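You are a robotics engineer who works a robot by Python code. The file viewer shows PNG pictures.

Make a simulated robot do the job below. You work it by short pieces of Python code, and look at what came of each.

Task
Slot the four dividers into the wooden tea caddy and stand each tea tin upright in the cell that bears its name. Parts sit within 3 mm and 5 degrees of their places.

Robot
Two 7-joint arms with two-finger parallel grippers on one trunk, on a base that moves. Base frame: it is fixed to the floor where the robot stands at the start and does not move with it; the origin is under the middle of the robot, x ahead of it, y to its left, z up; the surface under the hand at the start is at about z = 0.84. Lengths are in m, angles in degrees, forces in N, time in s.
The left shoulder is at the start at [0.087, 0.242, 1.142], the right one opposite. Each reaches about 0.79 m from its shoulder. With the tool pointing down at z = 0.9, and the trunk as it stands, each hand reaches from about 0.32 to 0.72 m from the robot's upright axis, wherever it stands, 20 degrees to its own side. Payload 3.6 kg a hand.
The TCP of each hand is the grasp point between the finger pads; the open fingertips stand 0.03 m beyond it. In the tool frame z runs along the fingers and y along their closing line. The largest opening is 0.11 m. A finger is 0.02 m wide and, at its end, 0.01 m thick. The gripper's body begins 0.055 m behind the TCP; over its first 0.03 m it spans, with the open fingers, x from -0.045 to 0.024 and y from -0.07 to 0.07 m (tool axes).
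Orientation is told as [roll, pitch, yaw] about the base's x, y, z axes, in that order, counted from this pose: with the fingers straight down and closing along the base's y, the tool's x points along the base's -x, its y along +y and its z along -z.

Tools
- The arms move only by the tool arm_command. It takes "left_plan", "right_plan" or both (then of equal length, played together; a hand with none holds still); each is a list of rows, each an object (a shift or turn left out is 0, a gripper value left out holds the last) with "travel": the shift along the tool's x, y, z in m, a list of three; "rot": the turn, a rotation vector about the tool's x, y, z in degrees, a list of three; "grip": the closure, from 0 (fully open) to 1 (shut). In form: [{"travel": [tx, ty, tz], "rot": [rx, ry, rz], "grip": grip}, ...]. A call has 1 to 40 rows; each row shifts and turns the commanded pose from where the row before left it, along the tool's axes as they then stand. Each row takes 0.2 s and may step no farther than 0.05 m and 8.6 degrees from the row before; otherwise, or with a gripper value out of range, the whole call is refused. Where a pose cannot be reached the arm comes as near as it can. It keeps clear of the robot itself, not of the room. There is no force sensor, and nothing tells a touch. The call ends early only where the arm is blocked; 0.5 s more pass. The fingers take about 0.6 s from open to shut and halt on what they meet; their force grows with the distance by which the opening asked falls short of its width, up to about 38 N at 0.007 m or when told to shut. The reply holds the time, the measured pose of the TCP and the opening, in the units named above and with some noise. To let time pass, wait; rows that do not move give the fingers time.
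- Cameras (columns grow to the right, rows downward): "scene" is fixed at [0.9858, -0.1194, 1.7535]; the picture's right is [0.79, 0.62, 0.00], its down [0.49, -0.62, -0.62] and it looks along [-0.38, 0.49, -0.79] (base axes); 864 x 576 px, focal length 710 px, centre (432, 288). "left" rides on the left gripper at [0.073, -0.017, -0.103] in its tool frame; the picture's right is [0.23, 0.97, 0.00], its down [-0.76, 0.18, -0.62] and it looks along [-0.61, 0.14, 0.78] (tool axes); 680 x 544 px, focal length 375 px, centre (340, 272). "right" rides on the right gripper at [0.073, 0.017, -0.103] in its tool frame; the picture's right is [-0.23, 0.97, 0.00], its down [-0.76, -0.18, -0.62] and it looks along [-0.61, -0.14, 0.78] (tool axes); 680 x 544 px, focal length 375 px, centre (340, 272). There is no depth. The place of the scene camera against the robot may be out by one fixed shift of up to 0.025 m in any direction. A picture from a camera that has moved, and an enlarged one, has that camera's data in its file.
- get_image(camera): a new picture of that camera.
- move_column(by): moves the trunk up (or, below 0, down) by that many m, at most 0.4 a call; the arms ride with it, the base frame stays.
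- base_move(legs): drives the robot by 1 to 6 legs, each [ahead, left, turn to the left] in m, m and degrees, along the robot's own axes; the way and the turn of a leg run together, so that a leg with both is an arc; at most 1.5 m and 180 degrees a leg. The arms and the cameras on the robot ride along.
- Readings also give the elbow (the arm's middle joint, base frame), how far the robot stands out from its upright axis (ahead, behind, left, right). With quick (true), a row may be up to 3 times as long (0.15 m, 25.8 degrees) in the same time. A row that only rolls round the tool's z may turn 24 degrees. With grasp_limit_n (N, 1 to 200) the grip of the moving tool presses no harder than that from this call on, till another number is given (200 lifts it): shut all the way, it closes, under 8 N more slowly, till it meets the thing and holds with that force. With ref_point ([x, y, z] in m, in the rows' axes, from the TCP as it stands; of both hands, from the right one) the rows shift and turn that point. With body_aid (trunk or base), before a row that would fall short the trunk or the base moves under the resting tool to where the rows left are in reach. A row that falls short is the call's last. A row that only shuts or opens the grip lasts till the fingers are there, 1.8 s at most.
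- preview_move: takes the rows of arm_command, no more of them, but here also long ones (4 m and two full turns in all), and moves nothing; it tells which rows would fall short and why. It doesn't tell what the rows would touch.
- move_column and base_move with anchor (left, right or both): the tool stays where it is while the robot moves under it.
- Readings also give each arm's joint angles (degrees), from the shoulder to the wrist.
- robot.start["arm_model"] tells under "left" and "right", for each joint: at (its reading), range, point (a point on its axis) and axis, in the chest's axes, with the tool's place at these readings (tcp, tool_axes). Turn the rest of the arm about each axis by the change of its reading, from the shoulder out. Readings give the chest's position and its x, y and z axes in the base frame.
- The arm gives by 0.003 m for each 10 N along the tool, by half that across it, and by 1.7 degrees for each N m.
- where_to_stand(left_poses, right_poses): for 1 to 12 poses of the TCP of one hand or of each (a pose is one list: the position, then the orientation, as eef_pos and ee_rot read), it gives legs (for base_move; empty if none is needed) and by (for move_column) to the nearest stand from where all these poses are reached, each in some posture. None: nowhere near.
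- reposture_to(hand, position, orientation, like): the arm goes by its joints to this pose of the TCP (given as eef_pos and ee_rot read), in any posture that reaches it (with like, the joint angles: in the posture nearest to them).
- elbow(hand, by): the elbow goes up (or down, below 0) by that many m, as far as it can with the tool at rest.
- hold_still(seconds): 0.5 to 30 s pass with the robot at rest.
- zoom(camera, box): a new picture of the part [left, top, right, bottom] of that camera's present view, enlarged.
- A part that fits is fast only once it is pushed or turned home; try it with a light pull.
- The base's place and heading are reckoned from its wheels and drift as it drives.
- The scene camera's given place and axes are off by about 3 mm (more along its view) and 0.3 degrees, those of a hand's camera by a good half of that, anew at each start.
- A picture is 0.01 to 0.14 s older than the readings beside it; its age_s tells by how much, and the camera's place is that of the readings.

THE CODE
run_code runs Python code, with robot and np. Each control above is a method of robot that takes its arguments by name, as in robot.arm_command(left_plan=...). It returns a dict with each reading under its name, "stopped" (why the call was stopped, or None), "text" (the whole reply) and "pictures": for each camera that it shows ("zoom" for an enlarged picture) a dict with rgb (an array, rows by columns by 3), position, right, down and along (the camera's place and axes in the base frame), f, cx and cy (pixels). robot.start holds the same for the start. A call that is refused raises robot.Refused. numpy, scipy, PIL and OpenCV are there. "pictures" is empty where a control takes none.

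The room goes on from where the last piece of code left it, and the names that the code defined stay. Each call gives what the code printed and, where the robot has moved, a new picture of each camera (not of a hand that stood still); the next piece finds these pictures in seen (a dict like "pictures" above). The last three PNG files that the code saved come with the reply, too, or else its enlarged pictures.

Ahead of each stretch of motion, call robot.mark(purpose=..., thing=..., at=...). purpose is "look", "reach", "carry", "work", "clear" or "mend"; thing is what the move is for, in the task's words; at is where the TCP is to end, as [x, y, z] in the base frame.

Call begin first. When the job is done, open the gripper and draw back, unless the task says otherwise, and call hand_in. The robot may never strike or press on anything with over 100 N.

Request:
begin()

```text
The code runs in /workdir/runs/start0.
time: 0.0
left_eef_pos: [0.4415, 0.3738, 1.1598]
left_ee_rot: [0.1, 0.1, -39.2]
left_gripper_width: 0.1099
left_joint angles: [153.0, 62.7, -118.6, 99.6, 163.9, -132.6, 43.9]
left_elbow: [0.1989, 0.5089, 1.2629]
right_eef_pos: [0.4516, -0.0096, 1.1949]
right_ee_rot: [0.0, 0.1, -39.3]
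right_gripper_width: 0.11
right_joint angles: [141.6, 9.8, -99.9, 80.4, -89.2, 116.7, -111.1]
right_elbow: [0.3262, -0.2682, 1.3402]
trunk travel left (down, up): [-0.259, 0.504]
robot x, y, heading: [-0.0004, -0.0014, 0.1]
stands out: [0.508, 0.272, 0.58, 0.333]
chest position: [0.0671, 0.001, 1.1454]
chest axes: [[0.9822, 0.0, -0.1876], [0.0, 1.0, -0.0002], [0.1876, 0.0002, 0.9822]]
at 0 s; pictures: scene, right, left
```

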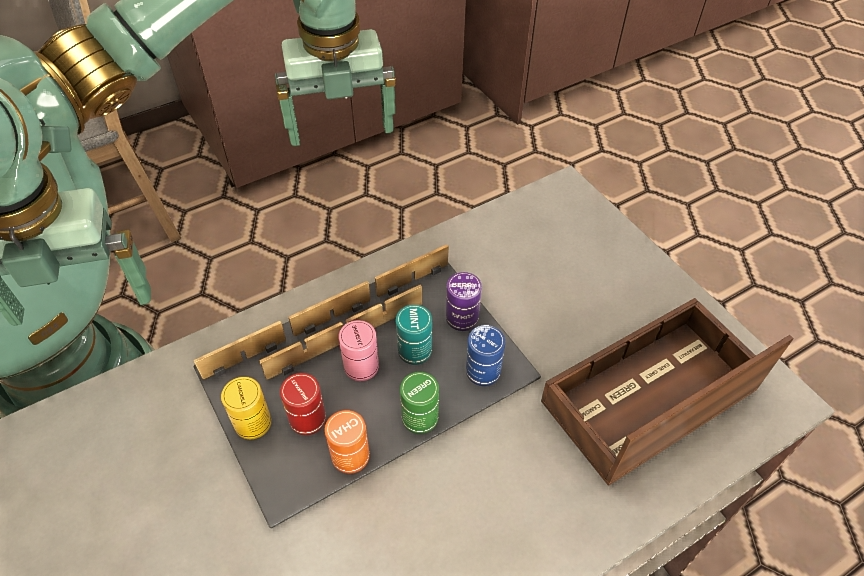

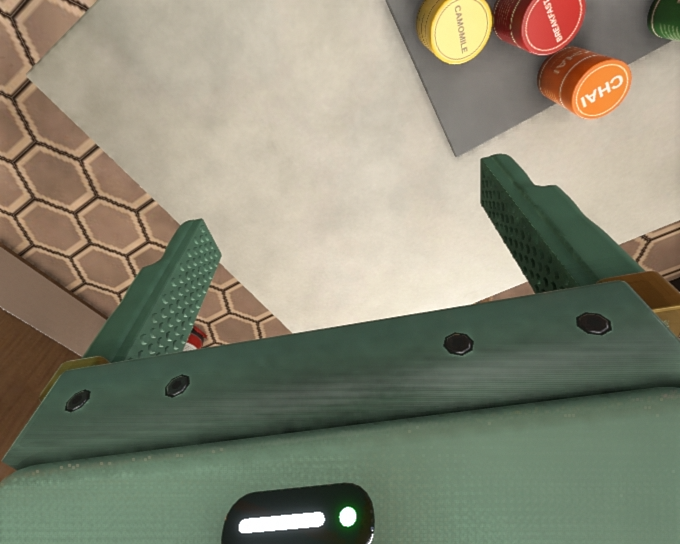

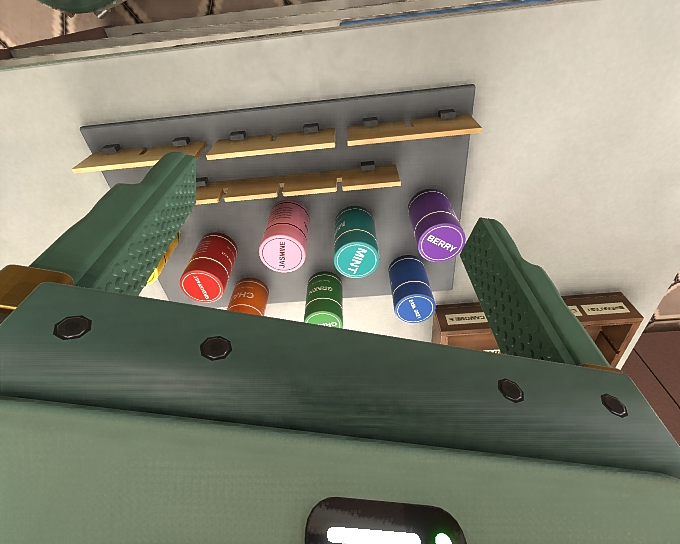

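```python
print(robot.start.keys())
for k,v in robot.start.items():
    if k not in('pictures','text'): print(k, v)
for c,p in robot.start['pictures'].items():
    print(c,{k:v for k,v in p.items() if k!='rgb'})
from PIL import Image
z1=robot.zoom(camera='scene',box=[520,280,820,500])
z2=robot.zoom(camera='scene',box=[180,230,480,430])
print({k:v for k,v in z1['pictures']['zoom'].items() if k!='rgb'}, z1['pictures']['zoom']['rgb'].shape)
print(z1['text'])
```

```text
dict_keys(['stopped', 'text', 'time', 'left_eef_pos', 'left_ee_rot', 'left_gripper_width', 'left_joint angles', 'left_elbow', 'right_eef_pos', 'right_ee_rot', 'right_gripper_width', 'right_joint angles', 'right_elbow', 'trunk travel left (down, up)', 'robot x, y, heading', 'stands out', 'chest position', 'chest axes', 'pictures', 'arm_model'])
stopped None
time 0.0
left_eef_pos [0.4415, 0.3738, 1.1598]
left_ee_rot [0.1, 0.1, -39.2]
left_gripper_width 0.1099
left_joint angles [153.0, 62.7, -118.6, 99.6, 163.9, -132.6, 43.9]
left_elbow [0.1989, 0.5089, 1.2629]
right_eef_pos [0.4516, -0.0096, 1.1949]
right_ee_rot [0.0, 0.1, -39.3]
right_gripper_width 0.11
right_joint angles [141.6, 9.8, -99.9, 80.4, -89.2, 116.7, -111.1]
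right_elbow [0.3262, -0.2682, 1.3402]
trunk travel left (down, up) [-0.259, 0.504]
robot x, y, heading [-0.0004, -0.0014, 0.1]
stands out [0.508, 0.272, 0.58, 0.333]
chest position [0.0671, 0.001, 1.1454]
chest axes [[0.9822, 0.0, -0.1876], [0.0, 1.0, -0.0002], [0.1876, 0.0002, 0.9822]]
arm_model {'left': {'at': [152.97, 62.72, -118.6, 99.59, 163.86, -132.59, 43.88], 'range': [[-66.0, 170.0], [-23.0, 147.0], [-147.0, 147.0], [2.0, 144.0], [-164.0, 164.0], [-164.0, 164.0], [-172.0, 172.0]], 'point': [[0.0193, 0.1735, 0.0002], [0.0193, 0.2415, 0.0002], [0.0388, 0.3247, 0.0385], [0.107, 0.507, 0.1416], [0.1846, 0.4804, 0.1928], [0.3285, 0.3737, 0.2718], [0.3389, 0.3737, 0.2178]], 'axis': [[0.0, -1.0, -0.0002], [-0.891, -0.0001, 0.454], [-0.2081, -0.8887, -0.4086], [0.5891, 0.2196, -0.7777], [-0.7353, 0.5449, -0.4031], [-0.9384, -0.1049, 0.3292], [-0.1885, -0.0001, 0.9821]], 'slides': [False, False, False, False, False, False, False], 'tcp': [0.3644, 0.3737, 0.0852], 'tool_axes': [[-0.7614, 0.6316, -0.1461], [0.6202, 0.7753, 0.1191], [0.1885, 0.0001, -0.9821]]}, 'right': {'at': [141.57, 9.83, -99.92, 80.38, -89.21, 116.74, -111.07], 'range': [[-66.0, 170.0], [-23.0, 147.0], [-147.0, 147.0], [2.0, 144.0], [-164.0, 164.0], [-164.0, 164.0], [-172.0, 172.0]], 'point': [[0.0193, -0.1739, 0.0001], [0.0193, -0.2419, 0.0001], [0.0766, -0.2579, 0.0724], [0.2173, -0.2669, 0.2418], [0.2649, -0.191, 0.278], [0.3312, -0.0092, 0.3081], [0.3415, -0.0092, 0.2541]], 'axis': [[0.0, -1.0, -0.0002], [0.7837, 0.0001, -0.6212], [0.612, -0.1709, 0.7721], [-0.7537, 0.1697, 0.635], [0.3384, 0.9284, 0.1536], [-0.3276, 0.7527, -0.5711], [0.1869, 0.0005, -0.9824]], 'slides': [False, False, False, False, False, False, False], 'tcp': [0.3667, -0.0091, 0.1214], 'tool_axes': [[-0.7607, 0.6329, -0.1444], [0.6217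, 0.7742, 0.1187], [0.1869, 0.0005, -0.9824]]}}
scene {'position': array([ 0.9858, -0.1194,  1.7535]), 'right': array([0.7854, 0.619 , 0.    ]), 'down': array([ 0.4864, -0.6171, -0.6185]), 'along': array([-0.3829,  0.4858, -0.7858]), 'f': 710.5, 'cx': 432.0, 'cy': 288.0, 'age_s': 0.087}
right {'position': array([0.4064, 0.0493, 1.2991]), 'right': array([ 0.7918,  0.6107, -0.0011]), 'down': array([ 0.4783, -0.6191,  0.6229]), 'along': array([ 0.3797, -0.4937, -0.7823]), 'f': 375.1, 'cx': 340.0, 'cy': 272.0, 'age_s': 0.021}
left {'position': array([0.3775, 0.4064, 1.2625]), 'right': array([ 0.4398,  0.898 , -0.0012]), 'down': array([ 0.7024, -0.3432,  0.6237]), 'along': array([ 0.5597, -0.2751, -0.7817]), 'f': 375.1, 'cx': 340.0, 'cy': 272.0, 'age_s': 0.04}
{'position': array([ 0.9858, -0.1194,  1.7535]), 'right': array([0.7854, 0.619 , 0.    ]), 'down': array([ 0.4864, -0.6171, -0.6185]), 'along': array([-0.3829,  0.4858, -0.7858]), 'f': 1860.2, 'cx': -191.1, 'cy': 20.9, 'age_s': 0.087} (576, 864, 3)
2.62 times; it has an f, cx and cy of its own
at 0 s; pictures: 002_zoom.png, 003_zoom.png
```

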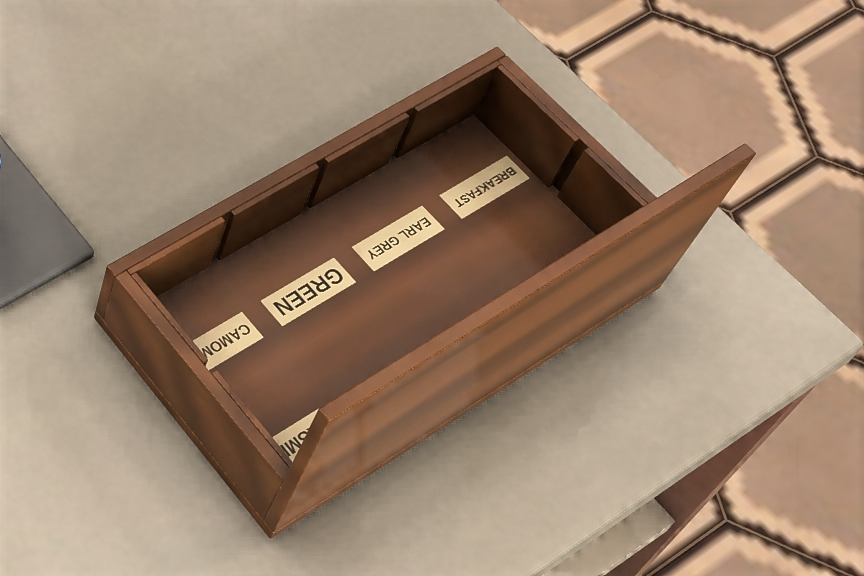

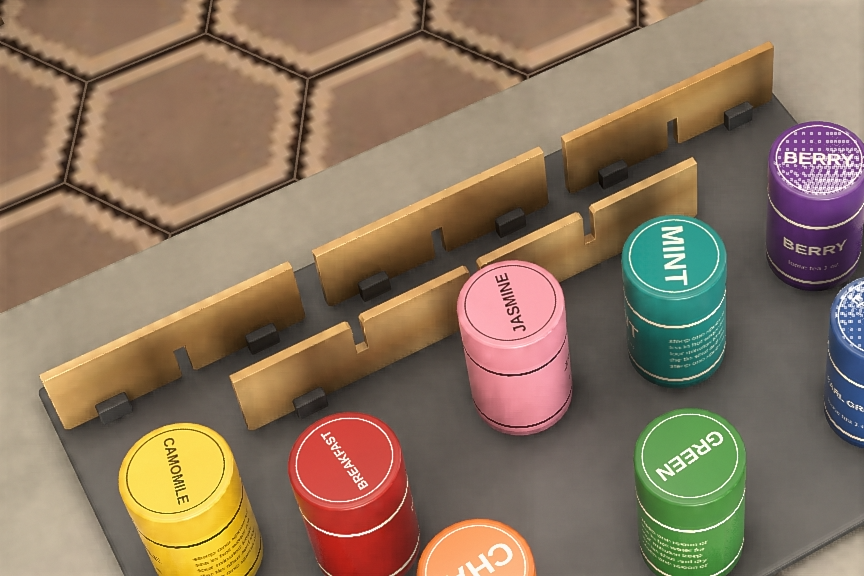

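```python
z3=robot.zoom(camera='left',box=[420,260,680,400])
z4=robot.zoom(camera='left',box=[60,60,500,340])
z5=robot.zoom(camera='scene',box=[180,240,560,500])
```

```text
at 0 s; pictures: 004_zoom.png, 005_zoom.png, 006_zoom.png
```

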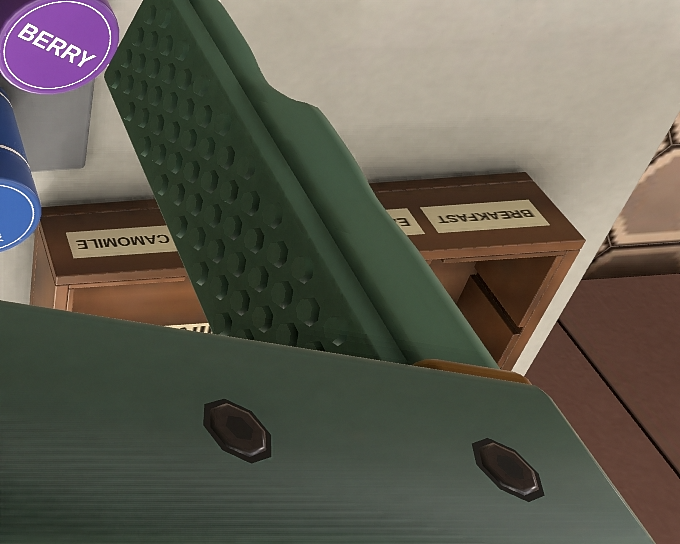

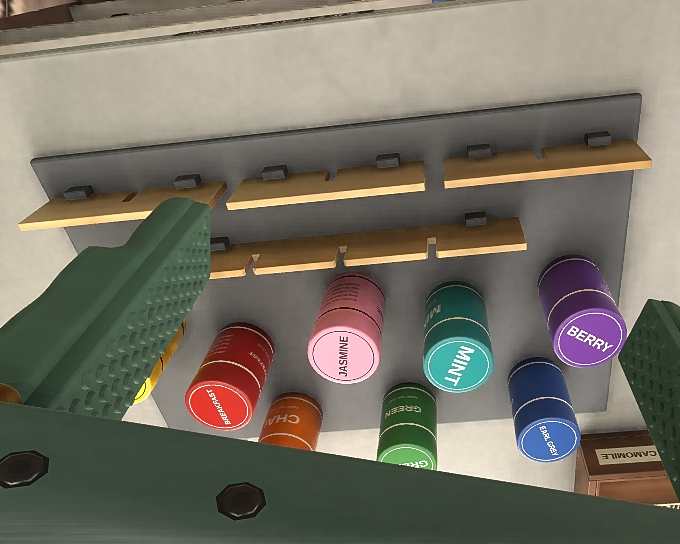

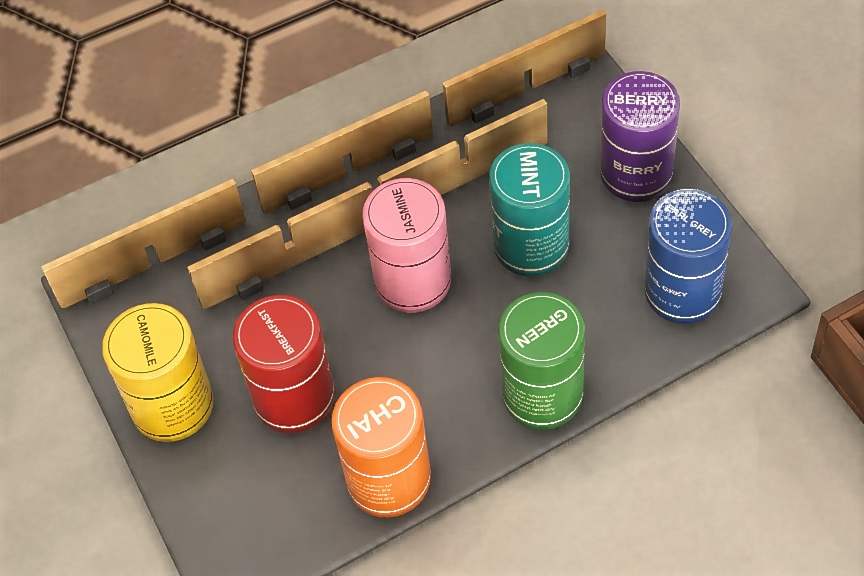

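```python
import cv2
from scipy.spatial.transform import Rotation as Rot
from scipy.optimize import least_squares
np.set_printoptions(precision=4,suppress=True)
def ray(p,u,v):
    d=np.array(p['along'])+np.array(p['right'])*(u-p['cx'])/p['f']+np.array(p['down'])*(v-p['cy'])/p['f']
    return np.array(p['position'],float),d/np.linalg.norm(d)
def onz(p,u,v,z):
    o,d=ray(p,u,v); return o+d*(z-o[2])/d[2]
def proj(p,X):
    X=np.array(X,float)-np.array(p['position'])
    a=X@np.array(p['along'])
    return np.stack([p['cx']+p['f']*(X@np.array(p['right']))/a,p['cy']+p['f']*(X@np.array(p['down']))/a],-1)
def tri(obs):
    A=np.zeros((3,3));b=np.zeros(3)
    for p,u,v in obs:
        o,d=ray(p,u,v);M=np.eye(3)-np.outer(d,d);A+=M;b+=M@o
    X=np.linalg.solve(A,b)
    res=[np.linalg.norm(np.cross(X-ray(p,u,v)[0],ray(p,u,v)[1])) for p,u,v in obs]
    return X,np.array(res)
Z=lambda r:r['pictures']['zoom']
S0=robot.start['pictures']['scene'];L0=robot.start['pictures']['left'];R0=robot.start['pictures']['right']
P5=Z(z5);P4=Z(z4);P1=Z(z1);P2=Z(z2);P3=Z(z3)
for n,a,b in [('berry',(641,99),(589,339)),('mint',(530,174),(459,364)),('jasm',(404,210),(343,355)),('bkf',(279,330),(219,407)),('earl',(690,219),(547,440))]:
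    print(n,tri([(P5,*a),(P4,*b)]))
for n,a,b in [('camo',(148,341),(455,29)),('chai',(378,416),(601,91))]:
    print(n,tri([(P5,*a),(R0,*b)]))
print('matcorner',tri([(S0,271,527),(R0,456,156)]))
print('matcorner',tri([(P5,810,304),(P4,607,410)]))
print('matcorner',tri([(P5,41,282),(P4,31,160)]))
for n,uv in dict(a=(95,317),b=(272,538),c=(660,288)).items(): print(n,onz(P1,*uv,0.84))
print(tri([(P1,499,47),(P3,585,240)]))
print(tri([(P1,107,267),(P3,55,277)]))
```

```text
berry (array([0.6223, 0.4089, 0.9433]), array([0.0062, 0.0062]))
mint (array([0.6025, 0.3204, 0.9418]), array([0.004, 0.004]))
jasm (array([0.5592, 0.2517, 0.9427]), array([0.0023, 0.0023]))
bkf (array([0.559 , 0.1439, 0.9417]), array([0.0008, 0.0008]))
earl (array([0.7016, 0.3527, 0.941 ]), array([0.0066, 0.0066]))
camo (array([0.5027, 0.0848, 0.9402]), array([0.007, 0.007]))
chai (array([0.6418, 0.1332, 0.9375]), array([0.007, 0.007]))
matcorner (array([0.6251, 0.0015, 0.854 ]), array([0.0041, 0.0041]))
matcorner (array([0.774 , 0.3991, 0.8542]), array([0.005, 0.005]))
matcorner (array([0.3689, 0.1009, 0.8583]), array([0.0032, 0.0032]))
a [0.795  0.3793 0.84  ]
b [0.936  0.3273 0.84  ]
c [1.0341 0.5913 0.84  ]
(array([0.8945, 0.6242, 0.9044]), array([0.0089, 0.0089]))
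(array([0.7955, 0.3654, 0.9064]), array([0.0064, 0.0064]))
at 0 s; pictures: none, as the robot has not moved
```

```python
from scipy.ndimage import map_coordinates, gaussian_filter
def zoomat(cam,p,X,half):
    u,v=proj(p,X)
    asp=p['rgb'].shape[1]/p['rgb'].shape[0]
    H,W=p['rgb'].shape[:2]
    box=[u-half*asp,v-half,u+half*asp,v+half]
    dx=max(0,-box[0])-max(0,box[2]-W); dy=max(0,-box[1])-max(0,box[3]-H)
    box=[box[0]+dx,box[1]+dy,box[2]+dx,box[3]+dy]
    return Z(robot.zoom(camera=cam,box=[int(round(b)) for b in box]))
def warp(p,c,z,half=0.04,res=0.0002,ang=0):
    # top view: up = +x', left = +y'
    n=int(2*half/res) if np.isscalar(half) else None
    hx,hy=(half,half) if np.isscalar(half) else half
    a=np.arange(hx,-hx,-res); b=np.arange(hy,-hy,-res)
    A,B=np.meshgrid(a,b,indexing='ij')
    ca,sa=np.cos(np.radians(ang)),np.sin(np.radians(ang))
    X=np.stack([c[0]+A*ca-B*sa,c[1]+A*sa+B*ca,np.full_like(A,z)],-1)
    uv=proj(p,X).astype(np.float32)
    return cv2.remap(p['rgb'],uv[...,0]-0.5,uv[...,1]-0.5,cv2.INTER_LINEAR)
def samp(img,uv):
    return map_coordinates(img,[uv[...,1]-0.5,uv[...,0]-0.5],order=1,mode='nearest')
def fitring(p,c,z,sign,rr=(0.019,0.026),span=0.005):
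    g=gaussian_filter(p['rgb'].astype(float).mean(2) if sign<0 else p['rgb'].astype(float).min(2),1.0)*sign
    th=np.linspace(0,2*np.pi,90,endpoint=False)
    def sc(x,y,r):
        def ring(r): return samp(g,proj(p,np.stack([x+r*np.cos(th),y+r*np.sin(th),np.full_like(th,z)],-1)))
        d=ring(r)-0.5*(ring(r+0.0011)+ring(r-0.0011))
        return np.mean(np.clip(d,-30,60))
    best=(-1e9,)
    for x in np.arange(-span,span+1e-9,0.0005):
        for y in np.arange(-span,span+1e-9,0.0005):
            for r in np.arange(rr[0],rr[1]+1e-9,0.0005):
                s=sc(c[0]+x,c[1]+y,r)
                if s>best[0]: best=(s,c[0]+x,c[1]+y,r)
    from scipy.optimize import minimize
    o=minimize(lambda q:-sc(*(q/1000)),np.array(best[1:])*1000,method='Nelder-Mead',options=dict(xatol=0.005,fatol=1e-3,initial_simplex=np.array(best[1:])*1000+np.vstack([np.zeros(3),np.eye(3)*0.3])))
    return o.x/1000,-o.fun
tins={'berry':((641,99),(589,339),1),'mint':((530,174),(459,364),1),'jasmine':((404,210),(343,355),-1),'breakfast':((279,330),(219,407),1),'earl':((690,219),(547,440),1),'camomile':((148,341),None,-1),'chai':((378,416),None,1),'green':((543,328),None,1)}
ztop=0.93
ringS={};ringL={};ringR={};zp={}
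for n,(a,b,s) in tins.items():
    X=onz(P5,*a,ztop); p=zoomat('scene',S0,X,48); zp[n]=p
    q,sc_=fitring(p,X,ztop,s,span=0.003); ringS[n]=(p,np.array([q[0],q[1],ztop]),q[2]); print(n,'S',q,sc_)
    if b:
        X=onz(P4,*b,ztop); p=zoomat('left',L0,X,46)
        q,sc_=fitring(p,X,ztop,s,span=0.003); ringL[n]=(p,np.array([q[0],q[1],ztop]),q[2]); print(n,'L',q,sc_)
for n,b in dict(camomile=(455,29),chai=(601,91)).items():
    X=onz(R0,*b,ztop); p=zoomat('right',R0,X,55)
    q,sc_=fitring(p,X,ztop,tins[n][2],span=0.004); ringR[n]=(p,np.array([q[0],q[1],ztop]),q[2]); print(n,'R',q,sc_)
```

```text
berry S [0.619  0.4236 0.0219] 57.576844703020086
berry L [0.6288 0.4042 0.0215] 60.0
mint S [0.5989 0.3299 0.022 ] 60.0
mint L [0.6095 0.3125 0.0215] 60.0
jasmine S [0.554  0.2588 0.022 ] 60.0
jasmine L [0.5663 0.2432 0.0215] 60.0
breakfast S [0.5525 0.1467 0.022 ] 60.0
breakfast L [0.5651 0.1331 0.0215] 60.0
earl S [0.7017 0.3645 0.0219] 57.40485185844047
earl L [0.7093 0.3467 0.0215] 60.0
camomile S [0.4962 0.0943 0.0221] 60.0
chai S [0.638  0.1424 0.022 ] 60.0
green S [0.6763 0.2466 0.022 ] 60.0
camomile R [0.5083 0.0811 0.0255] 29.6233263875557
chai R [0.6456 0.128  0.0213] 60.0
at 0 s; pictures: 019_zoom.png, 020_zoom.png, 021_zoom.png
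```

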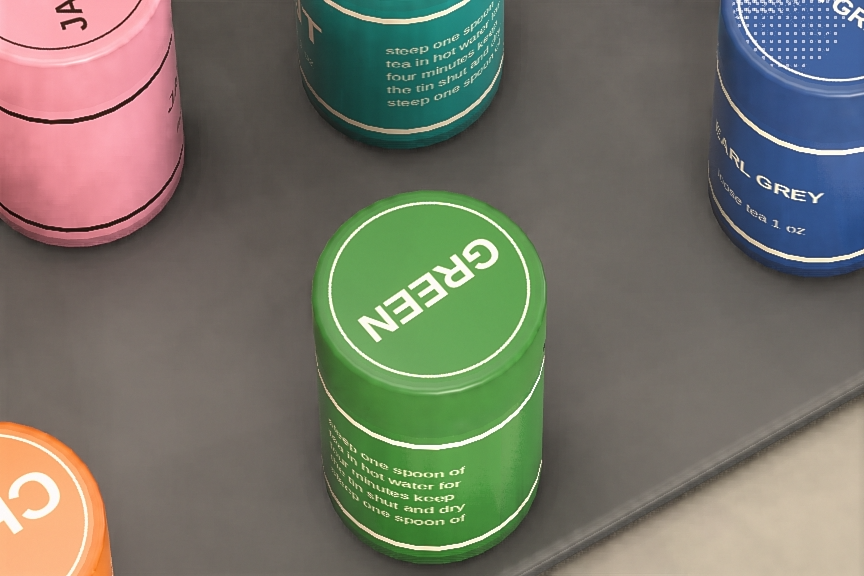

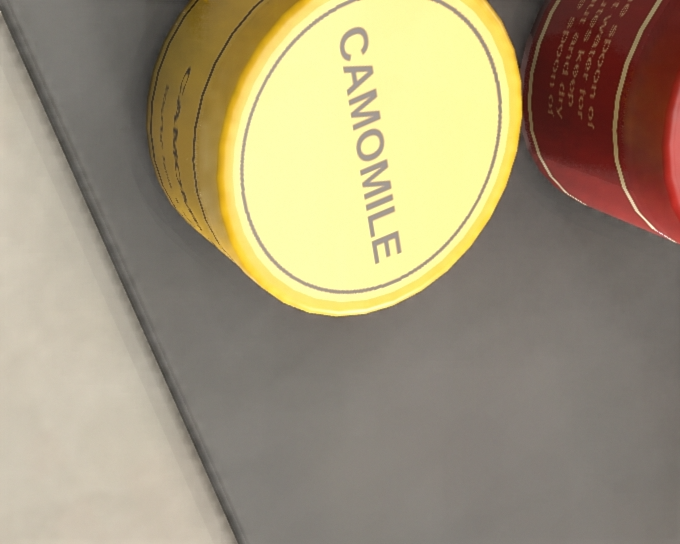

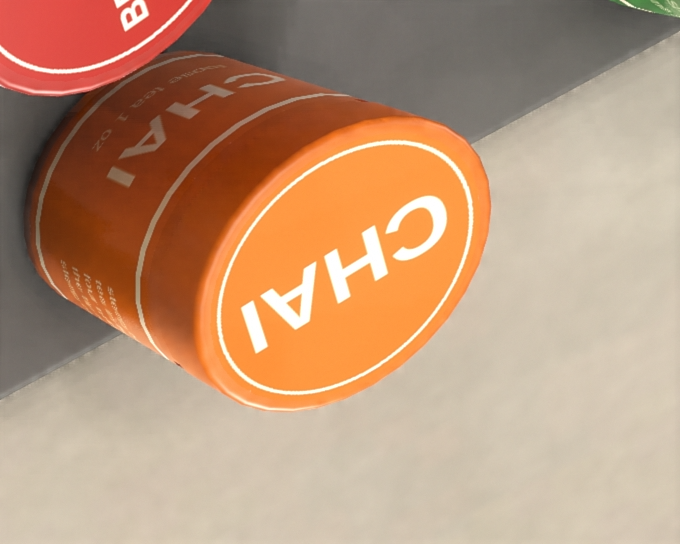

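```python
from scipy.optimize import minimize
def refring(p,c,z,r,sign,ret=False,w=0.0012):
    # radial search + circle fit on plane z
    g=gaussian_filter(p['rgb'].astype(float).mean(2) if sign<0 else p['rgb'].astype(float).min(2),0.8)*sign
    H,W=g.shape
    c=np.array(c[:2],float)
    for it in range(3):
        th=np.linspace(0,2*np.pi,120,endpoint=False); rs=r+np.linspace(-w,w,49)
        X=np.stack([c[0]+np.outer(np.cos(th),rs),c[1]+np.outer(np.sin(th),rs),np.full((120,49),z)],-1)
        uv=proj(p,X); v=samp(g,uv)
        ok=((uv[...,0]>1)&(uv[...,0]<W-1)&(uv[...,1]>1)&(uv[...,1]<H-1)).all(1)
        v=v-np.linspace(v[:,0],v[:,-1],49).T
        mx=v.max(1); ok&=mx>10
        wt=np.clip(v-0.5*mx[:,None],0,None); rr=(wt*rs).sum(1)/(wt.sum(1)+1e-9)
        pts=np.stack([c[0]+rr*np.cos(th),c[1]+rr*np.sin(th)],1)[ok]
        o=least_squares(lambda q:(np.hypot(pts[:,0]-q[0],pts[:,1]-q[1])-q[2])*1000,[c[0],c[1],r],loss='soft_l1',f_scale=0.1)
        c=o.x[:2]; r=o.x[2]
    return np.array([c[0],c[1],z]),r,np.median(np.abs(o.fun)),ok.sum()
p=ringR['camomile'][0]; ringR['camomile']=(p,np.r_[fitring(p,ringR['camomile'][1],ztop,-1,rr=(0.0205,0.022),span=0.004)[0][:2],ztop],0.0213)
for D,nm in((ringS,'S'),(ringL,'L'),(ringR,'R')):
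    for n,(p,c,r) in D.items():
        c,r,e,k=refring(p,c,ztop,r,tins[n][2]); D[n]=(p,c,r); print(nm,n,c,round(r,5),round(e,3),k)
def reproj(p,c,z,sh=np.zeros(3)):
    o=np.array(p['position']);d=c-o;o=o+sh;t=(z-o[2])/d[2];return o+d*t,t
def res(q):
    sh=q[:3];z=q[3];out=[]
    for D in(ringL,ringR):
        for n,(p,c,r) in D.items():
            a,ta=reproj(p,c,z);b,tb=reproj(ringS[n][0],ringS[n][1],z,sh)
            out+=list((a-b)[:2]*1000)+[(r*ta-ringS[n][2]*tb)*3000]
    return out
o=least_squares(res,[0,0,0,0.93]);print(o.x,np.round(o.fun,2))
```

```text
S berry [0.6189 0.4236 0.93  ] 0.02196 0.056 120
S mint [0.599  0.3301 0.93  ] 0.02198 0.029 120
S jasmine [0.5542 0.2589 0.93  ] 0.022 0.029 120
S breakfast [0.5527 0.1465 0.93  ] 0.02202 0.022 120
S earl [0.7019 0.3644 0.93  ] 0.02197 0.038 120
S camomile [0.4961 0.0943 0.93  ] 0.02204 0.024 120
S chai [0.6382 0.1424 0.93  ] 0.02201 0.019 120
S green [0.6762 0.2466 0.93  ] 0.02199 0.021 120
L berry [0.6287 0.4042 0.93  ] 0.0214 0.013 120
L mint [0.6096 0.3128 0.93  ] 0.02142 0.013 120
L jasmine [0.5662 0.2432 0.93  ] 0.02144 0.015 120
L breakfast [0.5651 0.1334 0.93  ] 0.02146 0.02 120
L earl [0.7095 0.3465 0.93  ] 0.02141 0.02 120
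R camomile [0.5083 0.0812 0.93  ] 0.02132 0.01 102
R chai [0.6453 0.1279 0.93  ] 0.02128 0.016 120
[ 0.0029 -0.0084 -0.0186  0.9286] [ 0.2   0.28 -0.03  0.5   0.13 -0.05  0.84 -0.06 -0.05  1.12 -0.28 -0.03
  0.11  0.36 -0.03 -0.63 -0.08 -0.53 -2.14 -0.36 -0.56]
at 0 s; pictures: none, as the robot has not moved
```

```python
SH=o.x[:3].copy()
def sc(p):
    q=dict(p);q['position']=np.array(p['position'])+SH;return q
RB=np.diag([-1.,1,-1])
def Rof(rpy): return Rot.from_euler('xyz',rpy,degrees=True).as_matrix()@RB
def save(name,img): Image.fromarray(img).save(name)
def drawpts(p,pts,img=None,col=(255,0,0),r=2):
    img=p['rgb'].copy() if img is None else img
    for X in pts:
        u,v=proj(p,X); cv2.circle(img,(int(round((u-.5)*8)),int(round((v-.5)*8))),r*8,col,1,cv2.LINE_AA,3)
    return img
def drawlines(p,segs,img=None,col=(255,0,0)):
    img=p['rgb'].copy() if img is None else img
    for A,B in segs:
        a=(proj(p,A)-.5)*8;b=(proj(p,B)-.5)*8
        cv2.line(img,tuple(int(round(t)) for t in a),tuple(int(round(t)) for t in b),col,1,cv2.LINE_AA,3)
    return img
def fingerpts(pos,rpy,w):
    R=Rof(rpy);return [np.array(pos)+R@np.array([x,s*y,0.03]) for s in(-1,1) for x in(-.01,.01) for y in(w/2,w/2+.01)]
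st=robot.start
pa=sc(Z(robot.zoom(camera='scene',box=[270,60,414,156])))
save('a.png',drawpts(pa,fingerpts(st['left_eef_pos'],st['left_ee_rot'],0.11)))
pb=sc(Z(robot.zoom(camera='scene',box=[0,220,174,336])))
save('b.png',drawpts(pb,fingerpts(st['right_eef_pos'],st['right_ee_rot'],0.11)))
save('c.png',drawpts(L0,fingerpts(st['left_eef_pos'],st['left_ee_rot'],0.11)))
```

```text
at 0 s; pictures: a.png, b.png, c.png
```

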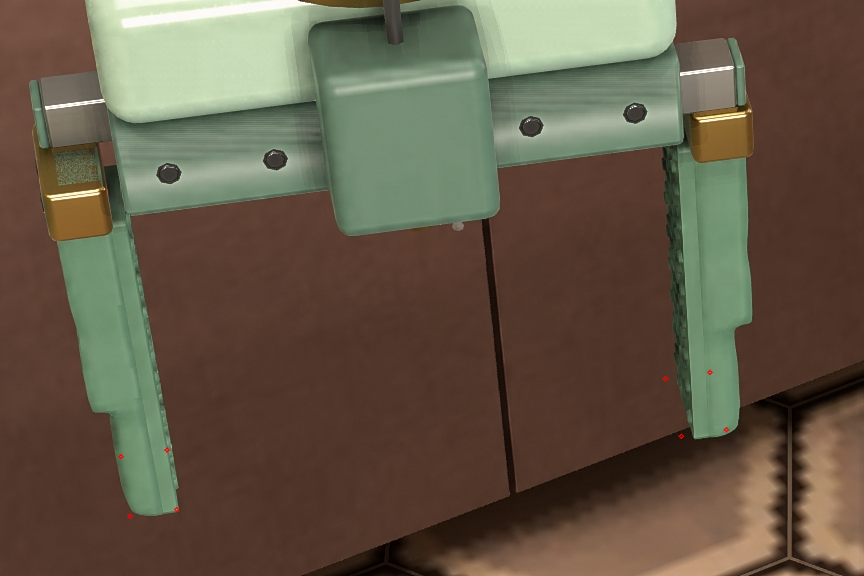

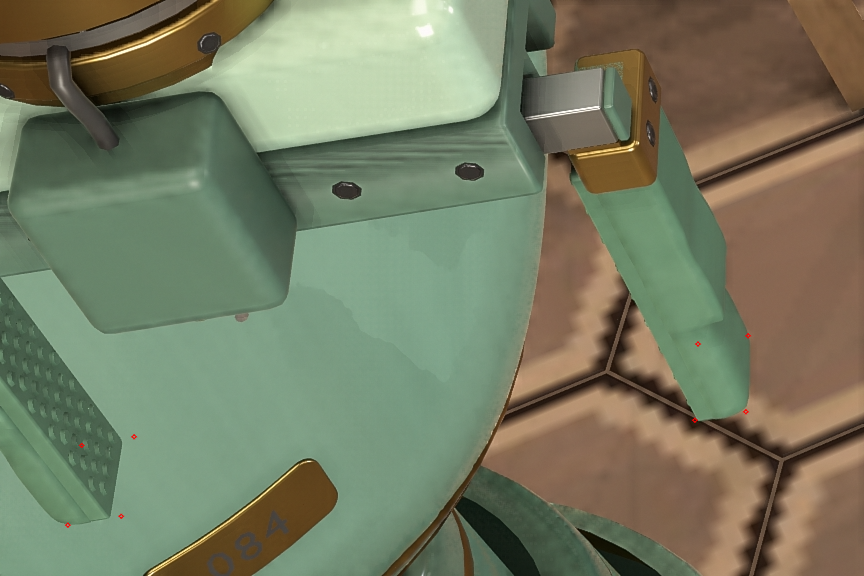

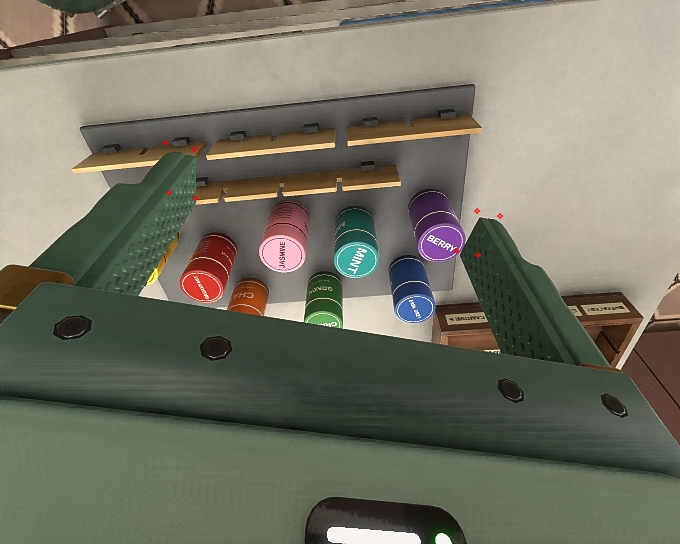

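```python
C1=sc(Z(robot.zoom(camera='scene',box=[530,335,674,431])))
C2=sc(Z(robot.zoom(camera='scene',box=[650,285,800,385])))
C3=sc(Z(robot.zoom(camera='scene',box=[535,395,679,491])))
```

```text
at 0 s; pictures: 024_zoom.png, 025_zoom.png, 026_zoom.png
```

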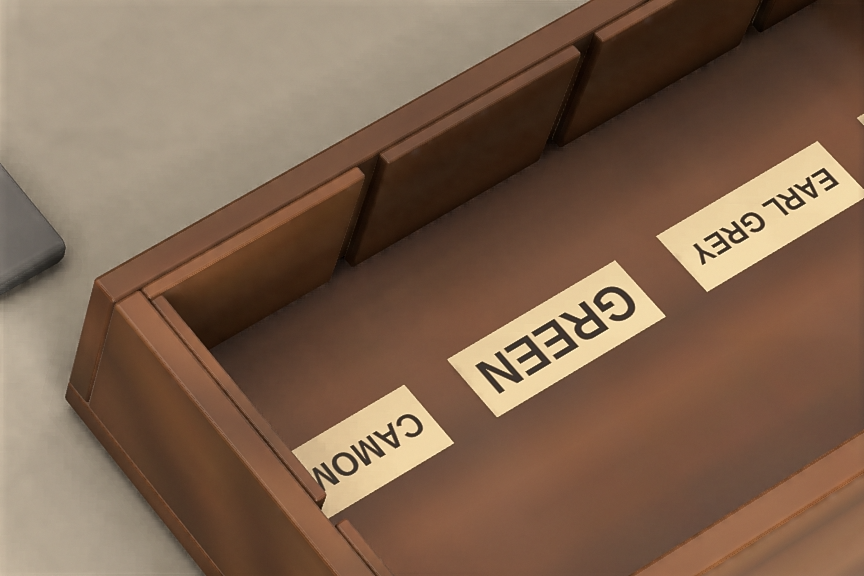

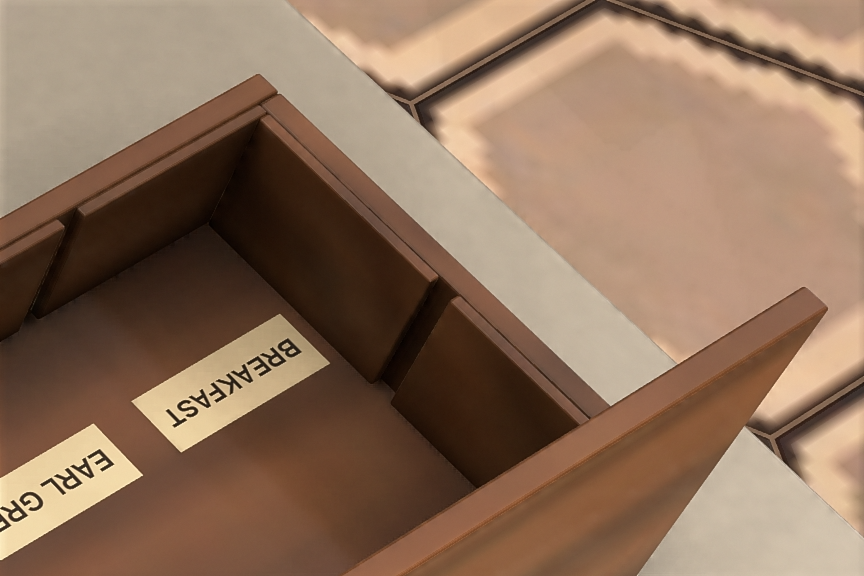

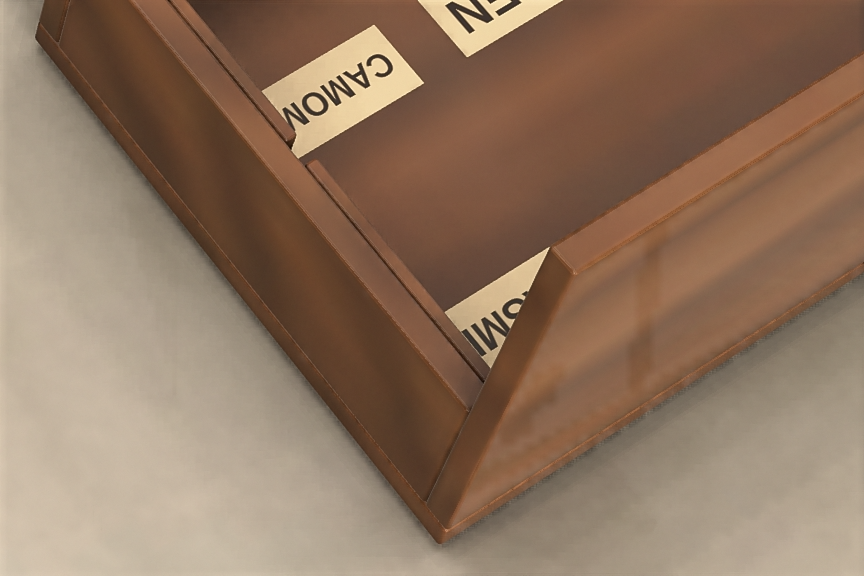

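```python
ZT=0.84
def cad(q,a,b,z):
    c,s=np.cos(np.radians(q[2])),np.sin(np.radians(q[2]))
    return np.array([q[0]+a*c-b*s,q[1]+a*s+b*c,z])
def res(q):
    D,L,H,HB,t=q[3:8]
    ob=[(C1,(66,399),(0,0,ZT)),(C1,(96,279),(0,0,ZT+H)),(C2,(260,73),(0,L,ZT+H)),(C2,(805,286),(D-t,L,ZT+HB)),(C2,(828,308),(D,L,ZT+HB)),
        (C3,(443,544),(D,0,ZT)),(C3,(552,247),(D-t,0,ZT+HB)),(C3,(575,273),(D,0,ZT+HB)),(C3,(469,411),(D-t,0,ZT+H)),(C1,(114,304),(t,0,ZT+H)),(C2,(608,405),None)]
    return np.concatenate([proj(p,cad(q,*X))-np.array(uv) for p,uv,X in ob if X is not None])
oc=least_squares(res,[0.79,0.37,-20,0.15,0.28,0.06,0.12,0.008]);print(oc.x,np.round(oc.fun,1))
q=oc.x
def tocad(X,q=None):
    q=oc.x if q is None else q
    c,s=np.cos(np.radians(q[2])),np.sin(np.radians(q[2]));d=np.array(X[:2])-q[:2]
    return np.array([d[0]*c+d[1]*s,-d[0]*s+d[1]*c,X[2]])
H=q[5]
for nm,p,uv in [('s1a',C1,(357,166)),('s1a2',C1,(365,177)),('s1b',C1,(379,154)),('s1b2',C1,(387,164)),('s2a',C1,(573,44)),('s2a2',C1,(581,54)),('s2b',C1,(594,32)),('s2b2',C1,(602,42)),('s3a',C2,(56,219)),('s3a2',C2,(65,228)),('s3b',C2,(76,208)),('s3b2',C2,(84,216)),
  ('Lslot a',C2,(440,277)),('a2',C2,(430,284)),('b',C2,(459,295)),('b2',C2,(450,301)),('Rslot a',C3,(296,137)),('a2',C3,(286,143)),('b',C3,(316,159)),('b2',C3,(306,165)),('inner corner R',C1,(162,295)),('inner corner L',C2,(260,120))]:
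    print(nm,tocad(onz(p,*uv,ZT+H)))
for nm,p,uv in [('green',C1,(447,360)),('',C1,(616,260)),('',C1,(666,316)),('',C1,(497,417)),('floor corner',C2,(209,223)),('slot bottom',C2,(373,383)),('slot bottom',C2,(391,403))]:
    print(nm,tocad(onz(p,*uv,ZT+0.006)))
D1=sc(Z(robot.zoom(camera='scene',box=[180,300,324,396])))
D2=sc(Z(robot.zoom(camera='scene',box=[270,265,414,361])))
D3=sc(Z(robot.zoom(camera='scene',box=[340,235,484,331])))
```

```text
[  0.8021   0.3604 -20.3545   0.1471   0.2767   0.0547   0.132    0.007 ] [ 1.5 -0.9  0.5  0.5 -0.6 -0.2 -1.  -0.7  0.7 -0.6 -1.2  0.9 -1.9 -1.2
 -0.8  1.   1.8  2.4  1.3 -1.5]
s1a [0.0071 0.0699 0.8947]
s1a2 [0.0104 0.0695 0.8947]
s1b [0.0072 0.0763 0.8947]
s1b2 [0.0103 0.0761 0.8947]
s2a [0.0072 0.1351 0.8947]
s2a2 [0.0104 0.1349 0.8947]
s2b [0.0072 0.1417 0.8947]
s2b2 [0.0103 0.1414 0.8947]
s3a [0.0073 0.1998 0.8947]
s3a2 [0.0106 0.1998 0.8947]
s3b [0.0074 0.2064 0.8947]
s3b2 [0.0103 0.2064 0.8947]
Lslot a [0.0704 0.2692 0.8947]
a2 [0.0706 0.2655 0.8947]
b [0.0767 0.2692 0.8947]
b2 [0.0768 0.2659 0.8947]
Rslot a [0.0703 0.0096 0.8947]
a2 [0.0703 0.0068 0.8947]
b [0.0768 0.01   0.8947]
b2 [0.0768 0.0072 0.8947]
inner corner R [0.011  0.0102 0.8947]
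inner corner L [0.0112 0.2659 0.8947]
green [0.041  0.0804 0.846 ]
 [0.0409 0.133  0.846 ]
 [0.059  0.1328 0.846 ]
 [0.0589 0.0805 0.846 ]
floor corner [0.0099 0.2679 0.846 ]
slot bottom [0.0693 0.2682 0.846 ]
slot bottom [0.0762 0.2677 0.846 ]
at 0 s; pictures: 027_zoom.png, 028_zoom.png, 029_zoom.png
```

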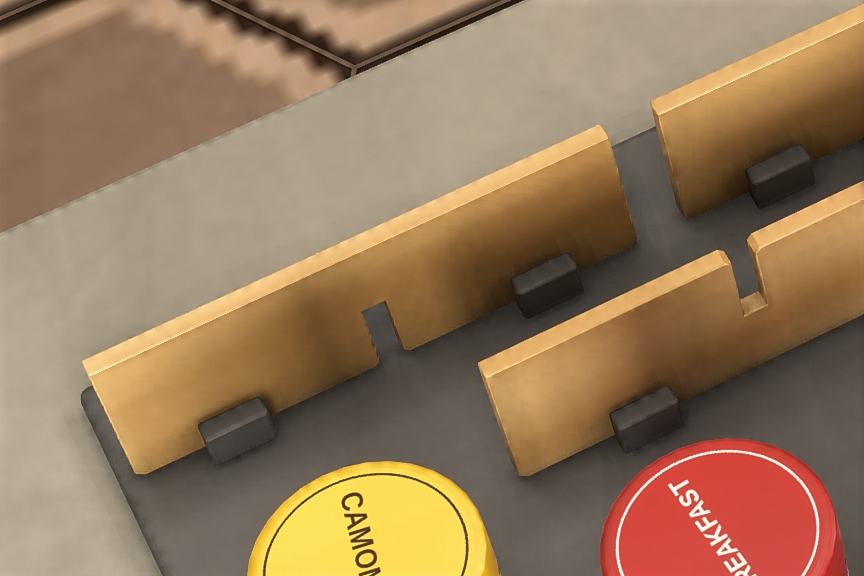

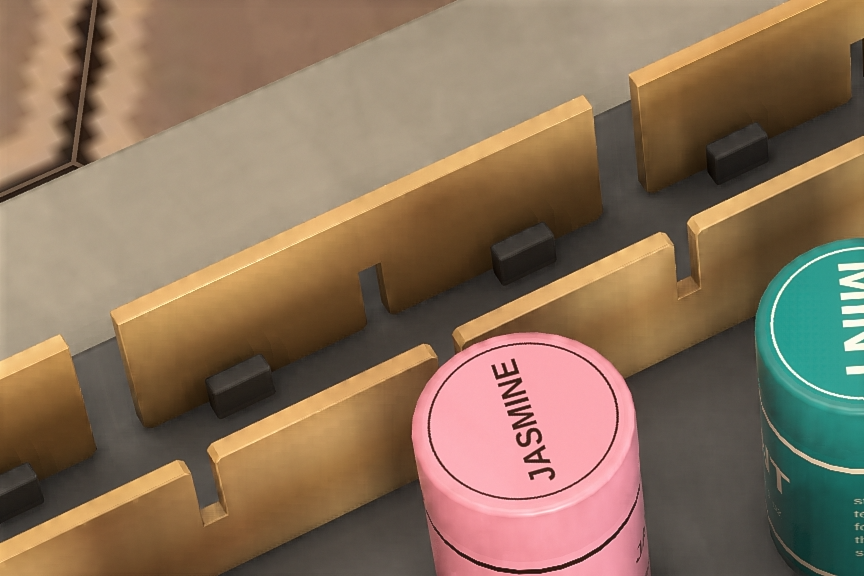

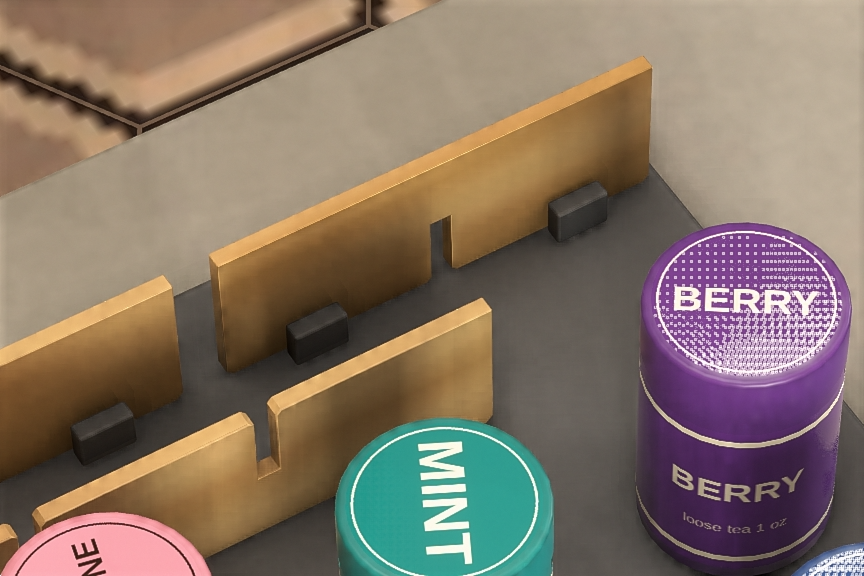

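```python
S=sc(S0)
print('table edge',[onz(S,*uv,ZT) for uv in[(0,418),(573,166),(834,412),(602,575)]])
print('table edge L',[onz(L0,*uv,ZT) for uv in[(0,72),(500,12)]])
print('table edge R',[onz(R0,*uv,ZT) for uv in[(27,74),(110,0),(292,334)]])
ZM=0.844
# divider faces: bottom corners on the mat, top corners above them
def fitdiv(obs,q0):
    # q: x,y of -y end on far face, yaw, length, height, thickness
    def res(q):
        return np.concatenate([proj(p,cad(q,-a*q[5],b*q[3],ZM+c*q[4]))-np.array(uv) for p,uv,(a,b,c) in obs])
    o=least_squares(res,q0);return o
ob={'s1':[(D1,(89,374),(0,0,1)),(D1,(82,360),(1,0,1)),(D1,(608,139),(0,1,1)),(D1,(600,125),(1,1,1)),(D1,(137,477),(0,0,0)),(D1,(637,246),(0,1,0))],
's2':[(D2,(116,324),(0,0,1)),(D2,(110,311),(1,0,1)),(D2,(592,109),(0,1,1)),(D2,(585,95),(1,1,1)),(D2,(146,429),(0,0,0)),(D2,(603,219),(0,1,0))],
's3':[(D3,(217,267),(0,0,1)),(D3,(209,254),(1,0,1)),(D3,(652,69),(0,1,1)),(D3,(644,56),(1,1,1)),(D3,(227,375),(0,0,0)),(D3,(647,181),(0,1,0))],
'L':[(D1,(485,376),(0,0,1)),(D1,(478,362),(1,0,1)),(D3,(492,311),(0,1,1)),(D3,(484,297),(1,1,1)),(D1,(521,478),(0,0,0)),(D3,(493,421),(0,1,0))]}
DV={}
for k,v in ob.items():
    o=fitdiv(v,[0.4,0.1,-20,0.13,0.045,0.005]);DV[k]=o.x;print(k,o.x,np.abs(o.fun).max(),'centre',cad(o.x,-o.x[5]/2,o.x[3]/2,ZM+o.x[4]))
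TIN={}
for n,(p,c,r) in ringS.items():
    TIN[n]=reproj(p,c,0.9286,SH)[0];print(n,TIN[n])
E1=Z(robot.zoom(camera='left',box=[330,90,490,200]))
E2=Z(robot.zoom(camera='left',box=[190,110,350,220]))
```

```text
table edge [array([ 0.2208, -0.1313,  0.84  ]), array([0.5798, 0.8132, 0.84  ]), array([1.1353, 0.6015, 0.84  ]), array([0.99  , 0.2046, 0.84  ])]
table edge L [array([0.2965, 0.0625, 0.84  ]), array([0.4681, 0.5267, 0.84  ])]
table edge R [array([ 0.1858, -0.2305,  0.84  ]), array([ 0.2379, -0.1068,  0.84  ]), array([ 0.648 , -0.4064,  0.84  ])]
s1 [  0.3985   0.0851 -20.8355   0.1307   0.0461   0.0047] 1.308602600101949 centre [0.4196 0.1471 0.8901]
s2 [  0.4489   0.2202 -20.8751   0.1307   0.046    0.0045] 1.623549716291535 centre [0.4701 0.2821 0.89  ]
s3 [  0.4996   0.355  -20.7463   0.1304   0.0459   0.0046] 1.6598347284791544 centre [0.5205 0.4167 0.8899]
L [  0.4715   0.142  -20.6497   0.2617   0.0463   0.0045] 1.3847769176737756 centre [0.5156 0.2653 0.8903]
berry [0.6295 0.4039 0.9286]
mint [0.61   0.3123 0.9286]
jasmine [0.5661 0.2426 0.9286]
breakfast [0.5647 0.1325 0.9286]
earl [0.7107 0.3459 0.9286]
camomile [0.5093 0.0814 0.9286]
chai [0.6484 0.1285 0.9286]
green [0.6856 0.2306 0.9286]
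at 0 s; pictures: 030_zoom.png, 031_zoom.png
```

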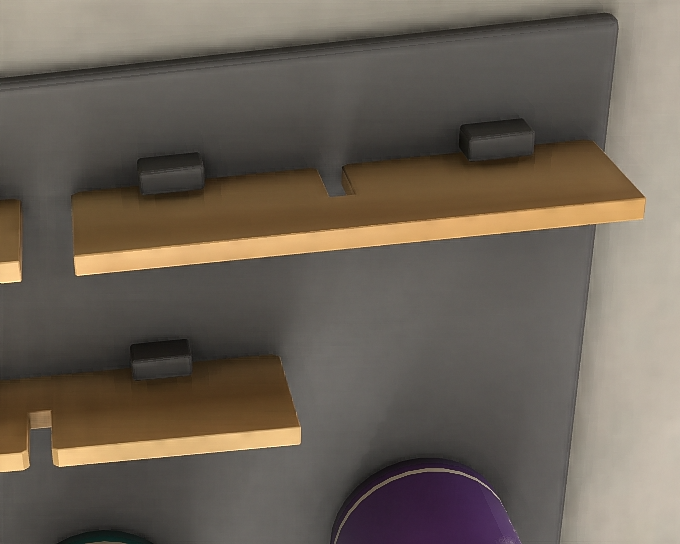

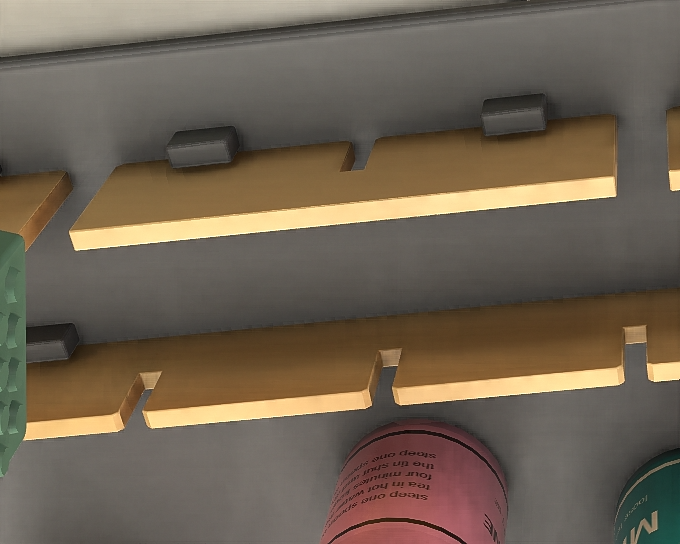

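```python
TA=-20.7
def totab(X):
    c,s=np.cos(np.radians(TA)),np.sin(np.radians(TA));return np.array([X[0]*c+X[1]*s,-X[0]*s+X[1]*c,X[2]])
def fromtab(X):
    c,s=np.cos(np.radians(TA)),np.sin(np.radians(TA));return np.array([X[0]*c-X[1]*s,X[0]*s+X[1]*c,X[2]])
for nm,uv in dict(cab1=(238,187),cab2=(462,103),cab3=(519,124),stool=(177,240),base=(150,347)).items():
    X=onz(S,*uv,0.0);print(nm,X,totab(X))
for n,X in TIN.items(): print(n,totab(X))
for k,v in DV.items(): print(k,totab(cad(v,-v[5]/2,v[3]/2,ZM+v[4])))
q=oc.x
for a,b in[(0,0),(q[3],0),(0,q[4]),(q[3],q[4])]: print(totab(cad(q,a,b,.9)))
far=cad(q,0.107,0.236,0.94);print(far)
poses=[list(far)+[0,0,-20],list(cad(q,0.107,0.04,0.94))+[0,0,-20],list(TIN['camomile'])+[0,0,-20],list(TIN['chai'])+[0,0,-20],[0.4196,0.1471,0.9,0,0,70],[0.52,0.4167,0.9,0,0,70]]
r=robot.where_to_stand(left_poses=[[float(x) for x in p] for p in poses]);print(r['text'])
r=robot.where_to_stand(left_poses=[[float(x) for x in p] for p in poses[:2]]);print(r['text'])
_=robot.zoom(camera='left',box=[0,0,340,140])
_=robot.zoom(camera='scene',box=[0,200,330,420])
```

```text
cab1 [-0.6682  0.8778  0.    ] [-0.9353  0.5849  0.    ]
cab2 [-0.3342  1.74    0.    ] [-0.9277  1.5096  0.    ]
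cab3 [-0.0878  1.7717  0.    ] [-0.7084  1.6263  0.    ]
stool [-0.6381  0.5842  0.    ] [-0.8033  0.3209  0.    ]
base [-0.3671  0.2636  0.    ] [-0.4366  0.1168  0.    ]
berry [0.4461 0.6003 0.9286]
mint [0.4602 0.5077 0.9286]
jasmine [0.4438 0.427  0.9286]
breakfast [0.4814 0.3236 0.9286]
earl [0.5426 0.5748 0.9286]
camomile [0.4476 0.2562 0.9286]
chai [0.5611 0.3494 0.9286]
green [0.5599 0.4581 0.9286]
s1 [0.3405 0.2859 0.8901]
s2 [0.34 0.43 0.89]
s3 [0.3396 0.5738 0.8899]
L [0.3885 0.4304 0.8903]
[0.6229 0.6206 0.9   ]
[0.77   0.6215 0.9   ]
[0.6212 0.8973 0.9   ]
[0.7684 0.8982 0.9   ]
[0.9845 0.5445 0.94  ]
legs: [[1.125, -0.075, 0.0], [0.0, 0.0, 60.0]]
by: 0.0
legs: [[1.2, 0.0, 0.0]]
by: 0.0
at 0 s; pictures: scene, 034_zoom.png, 035_zoom.png
```

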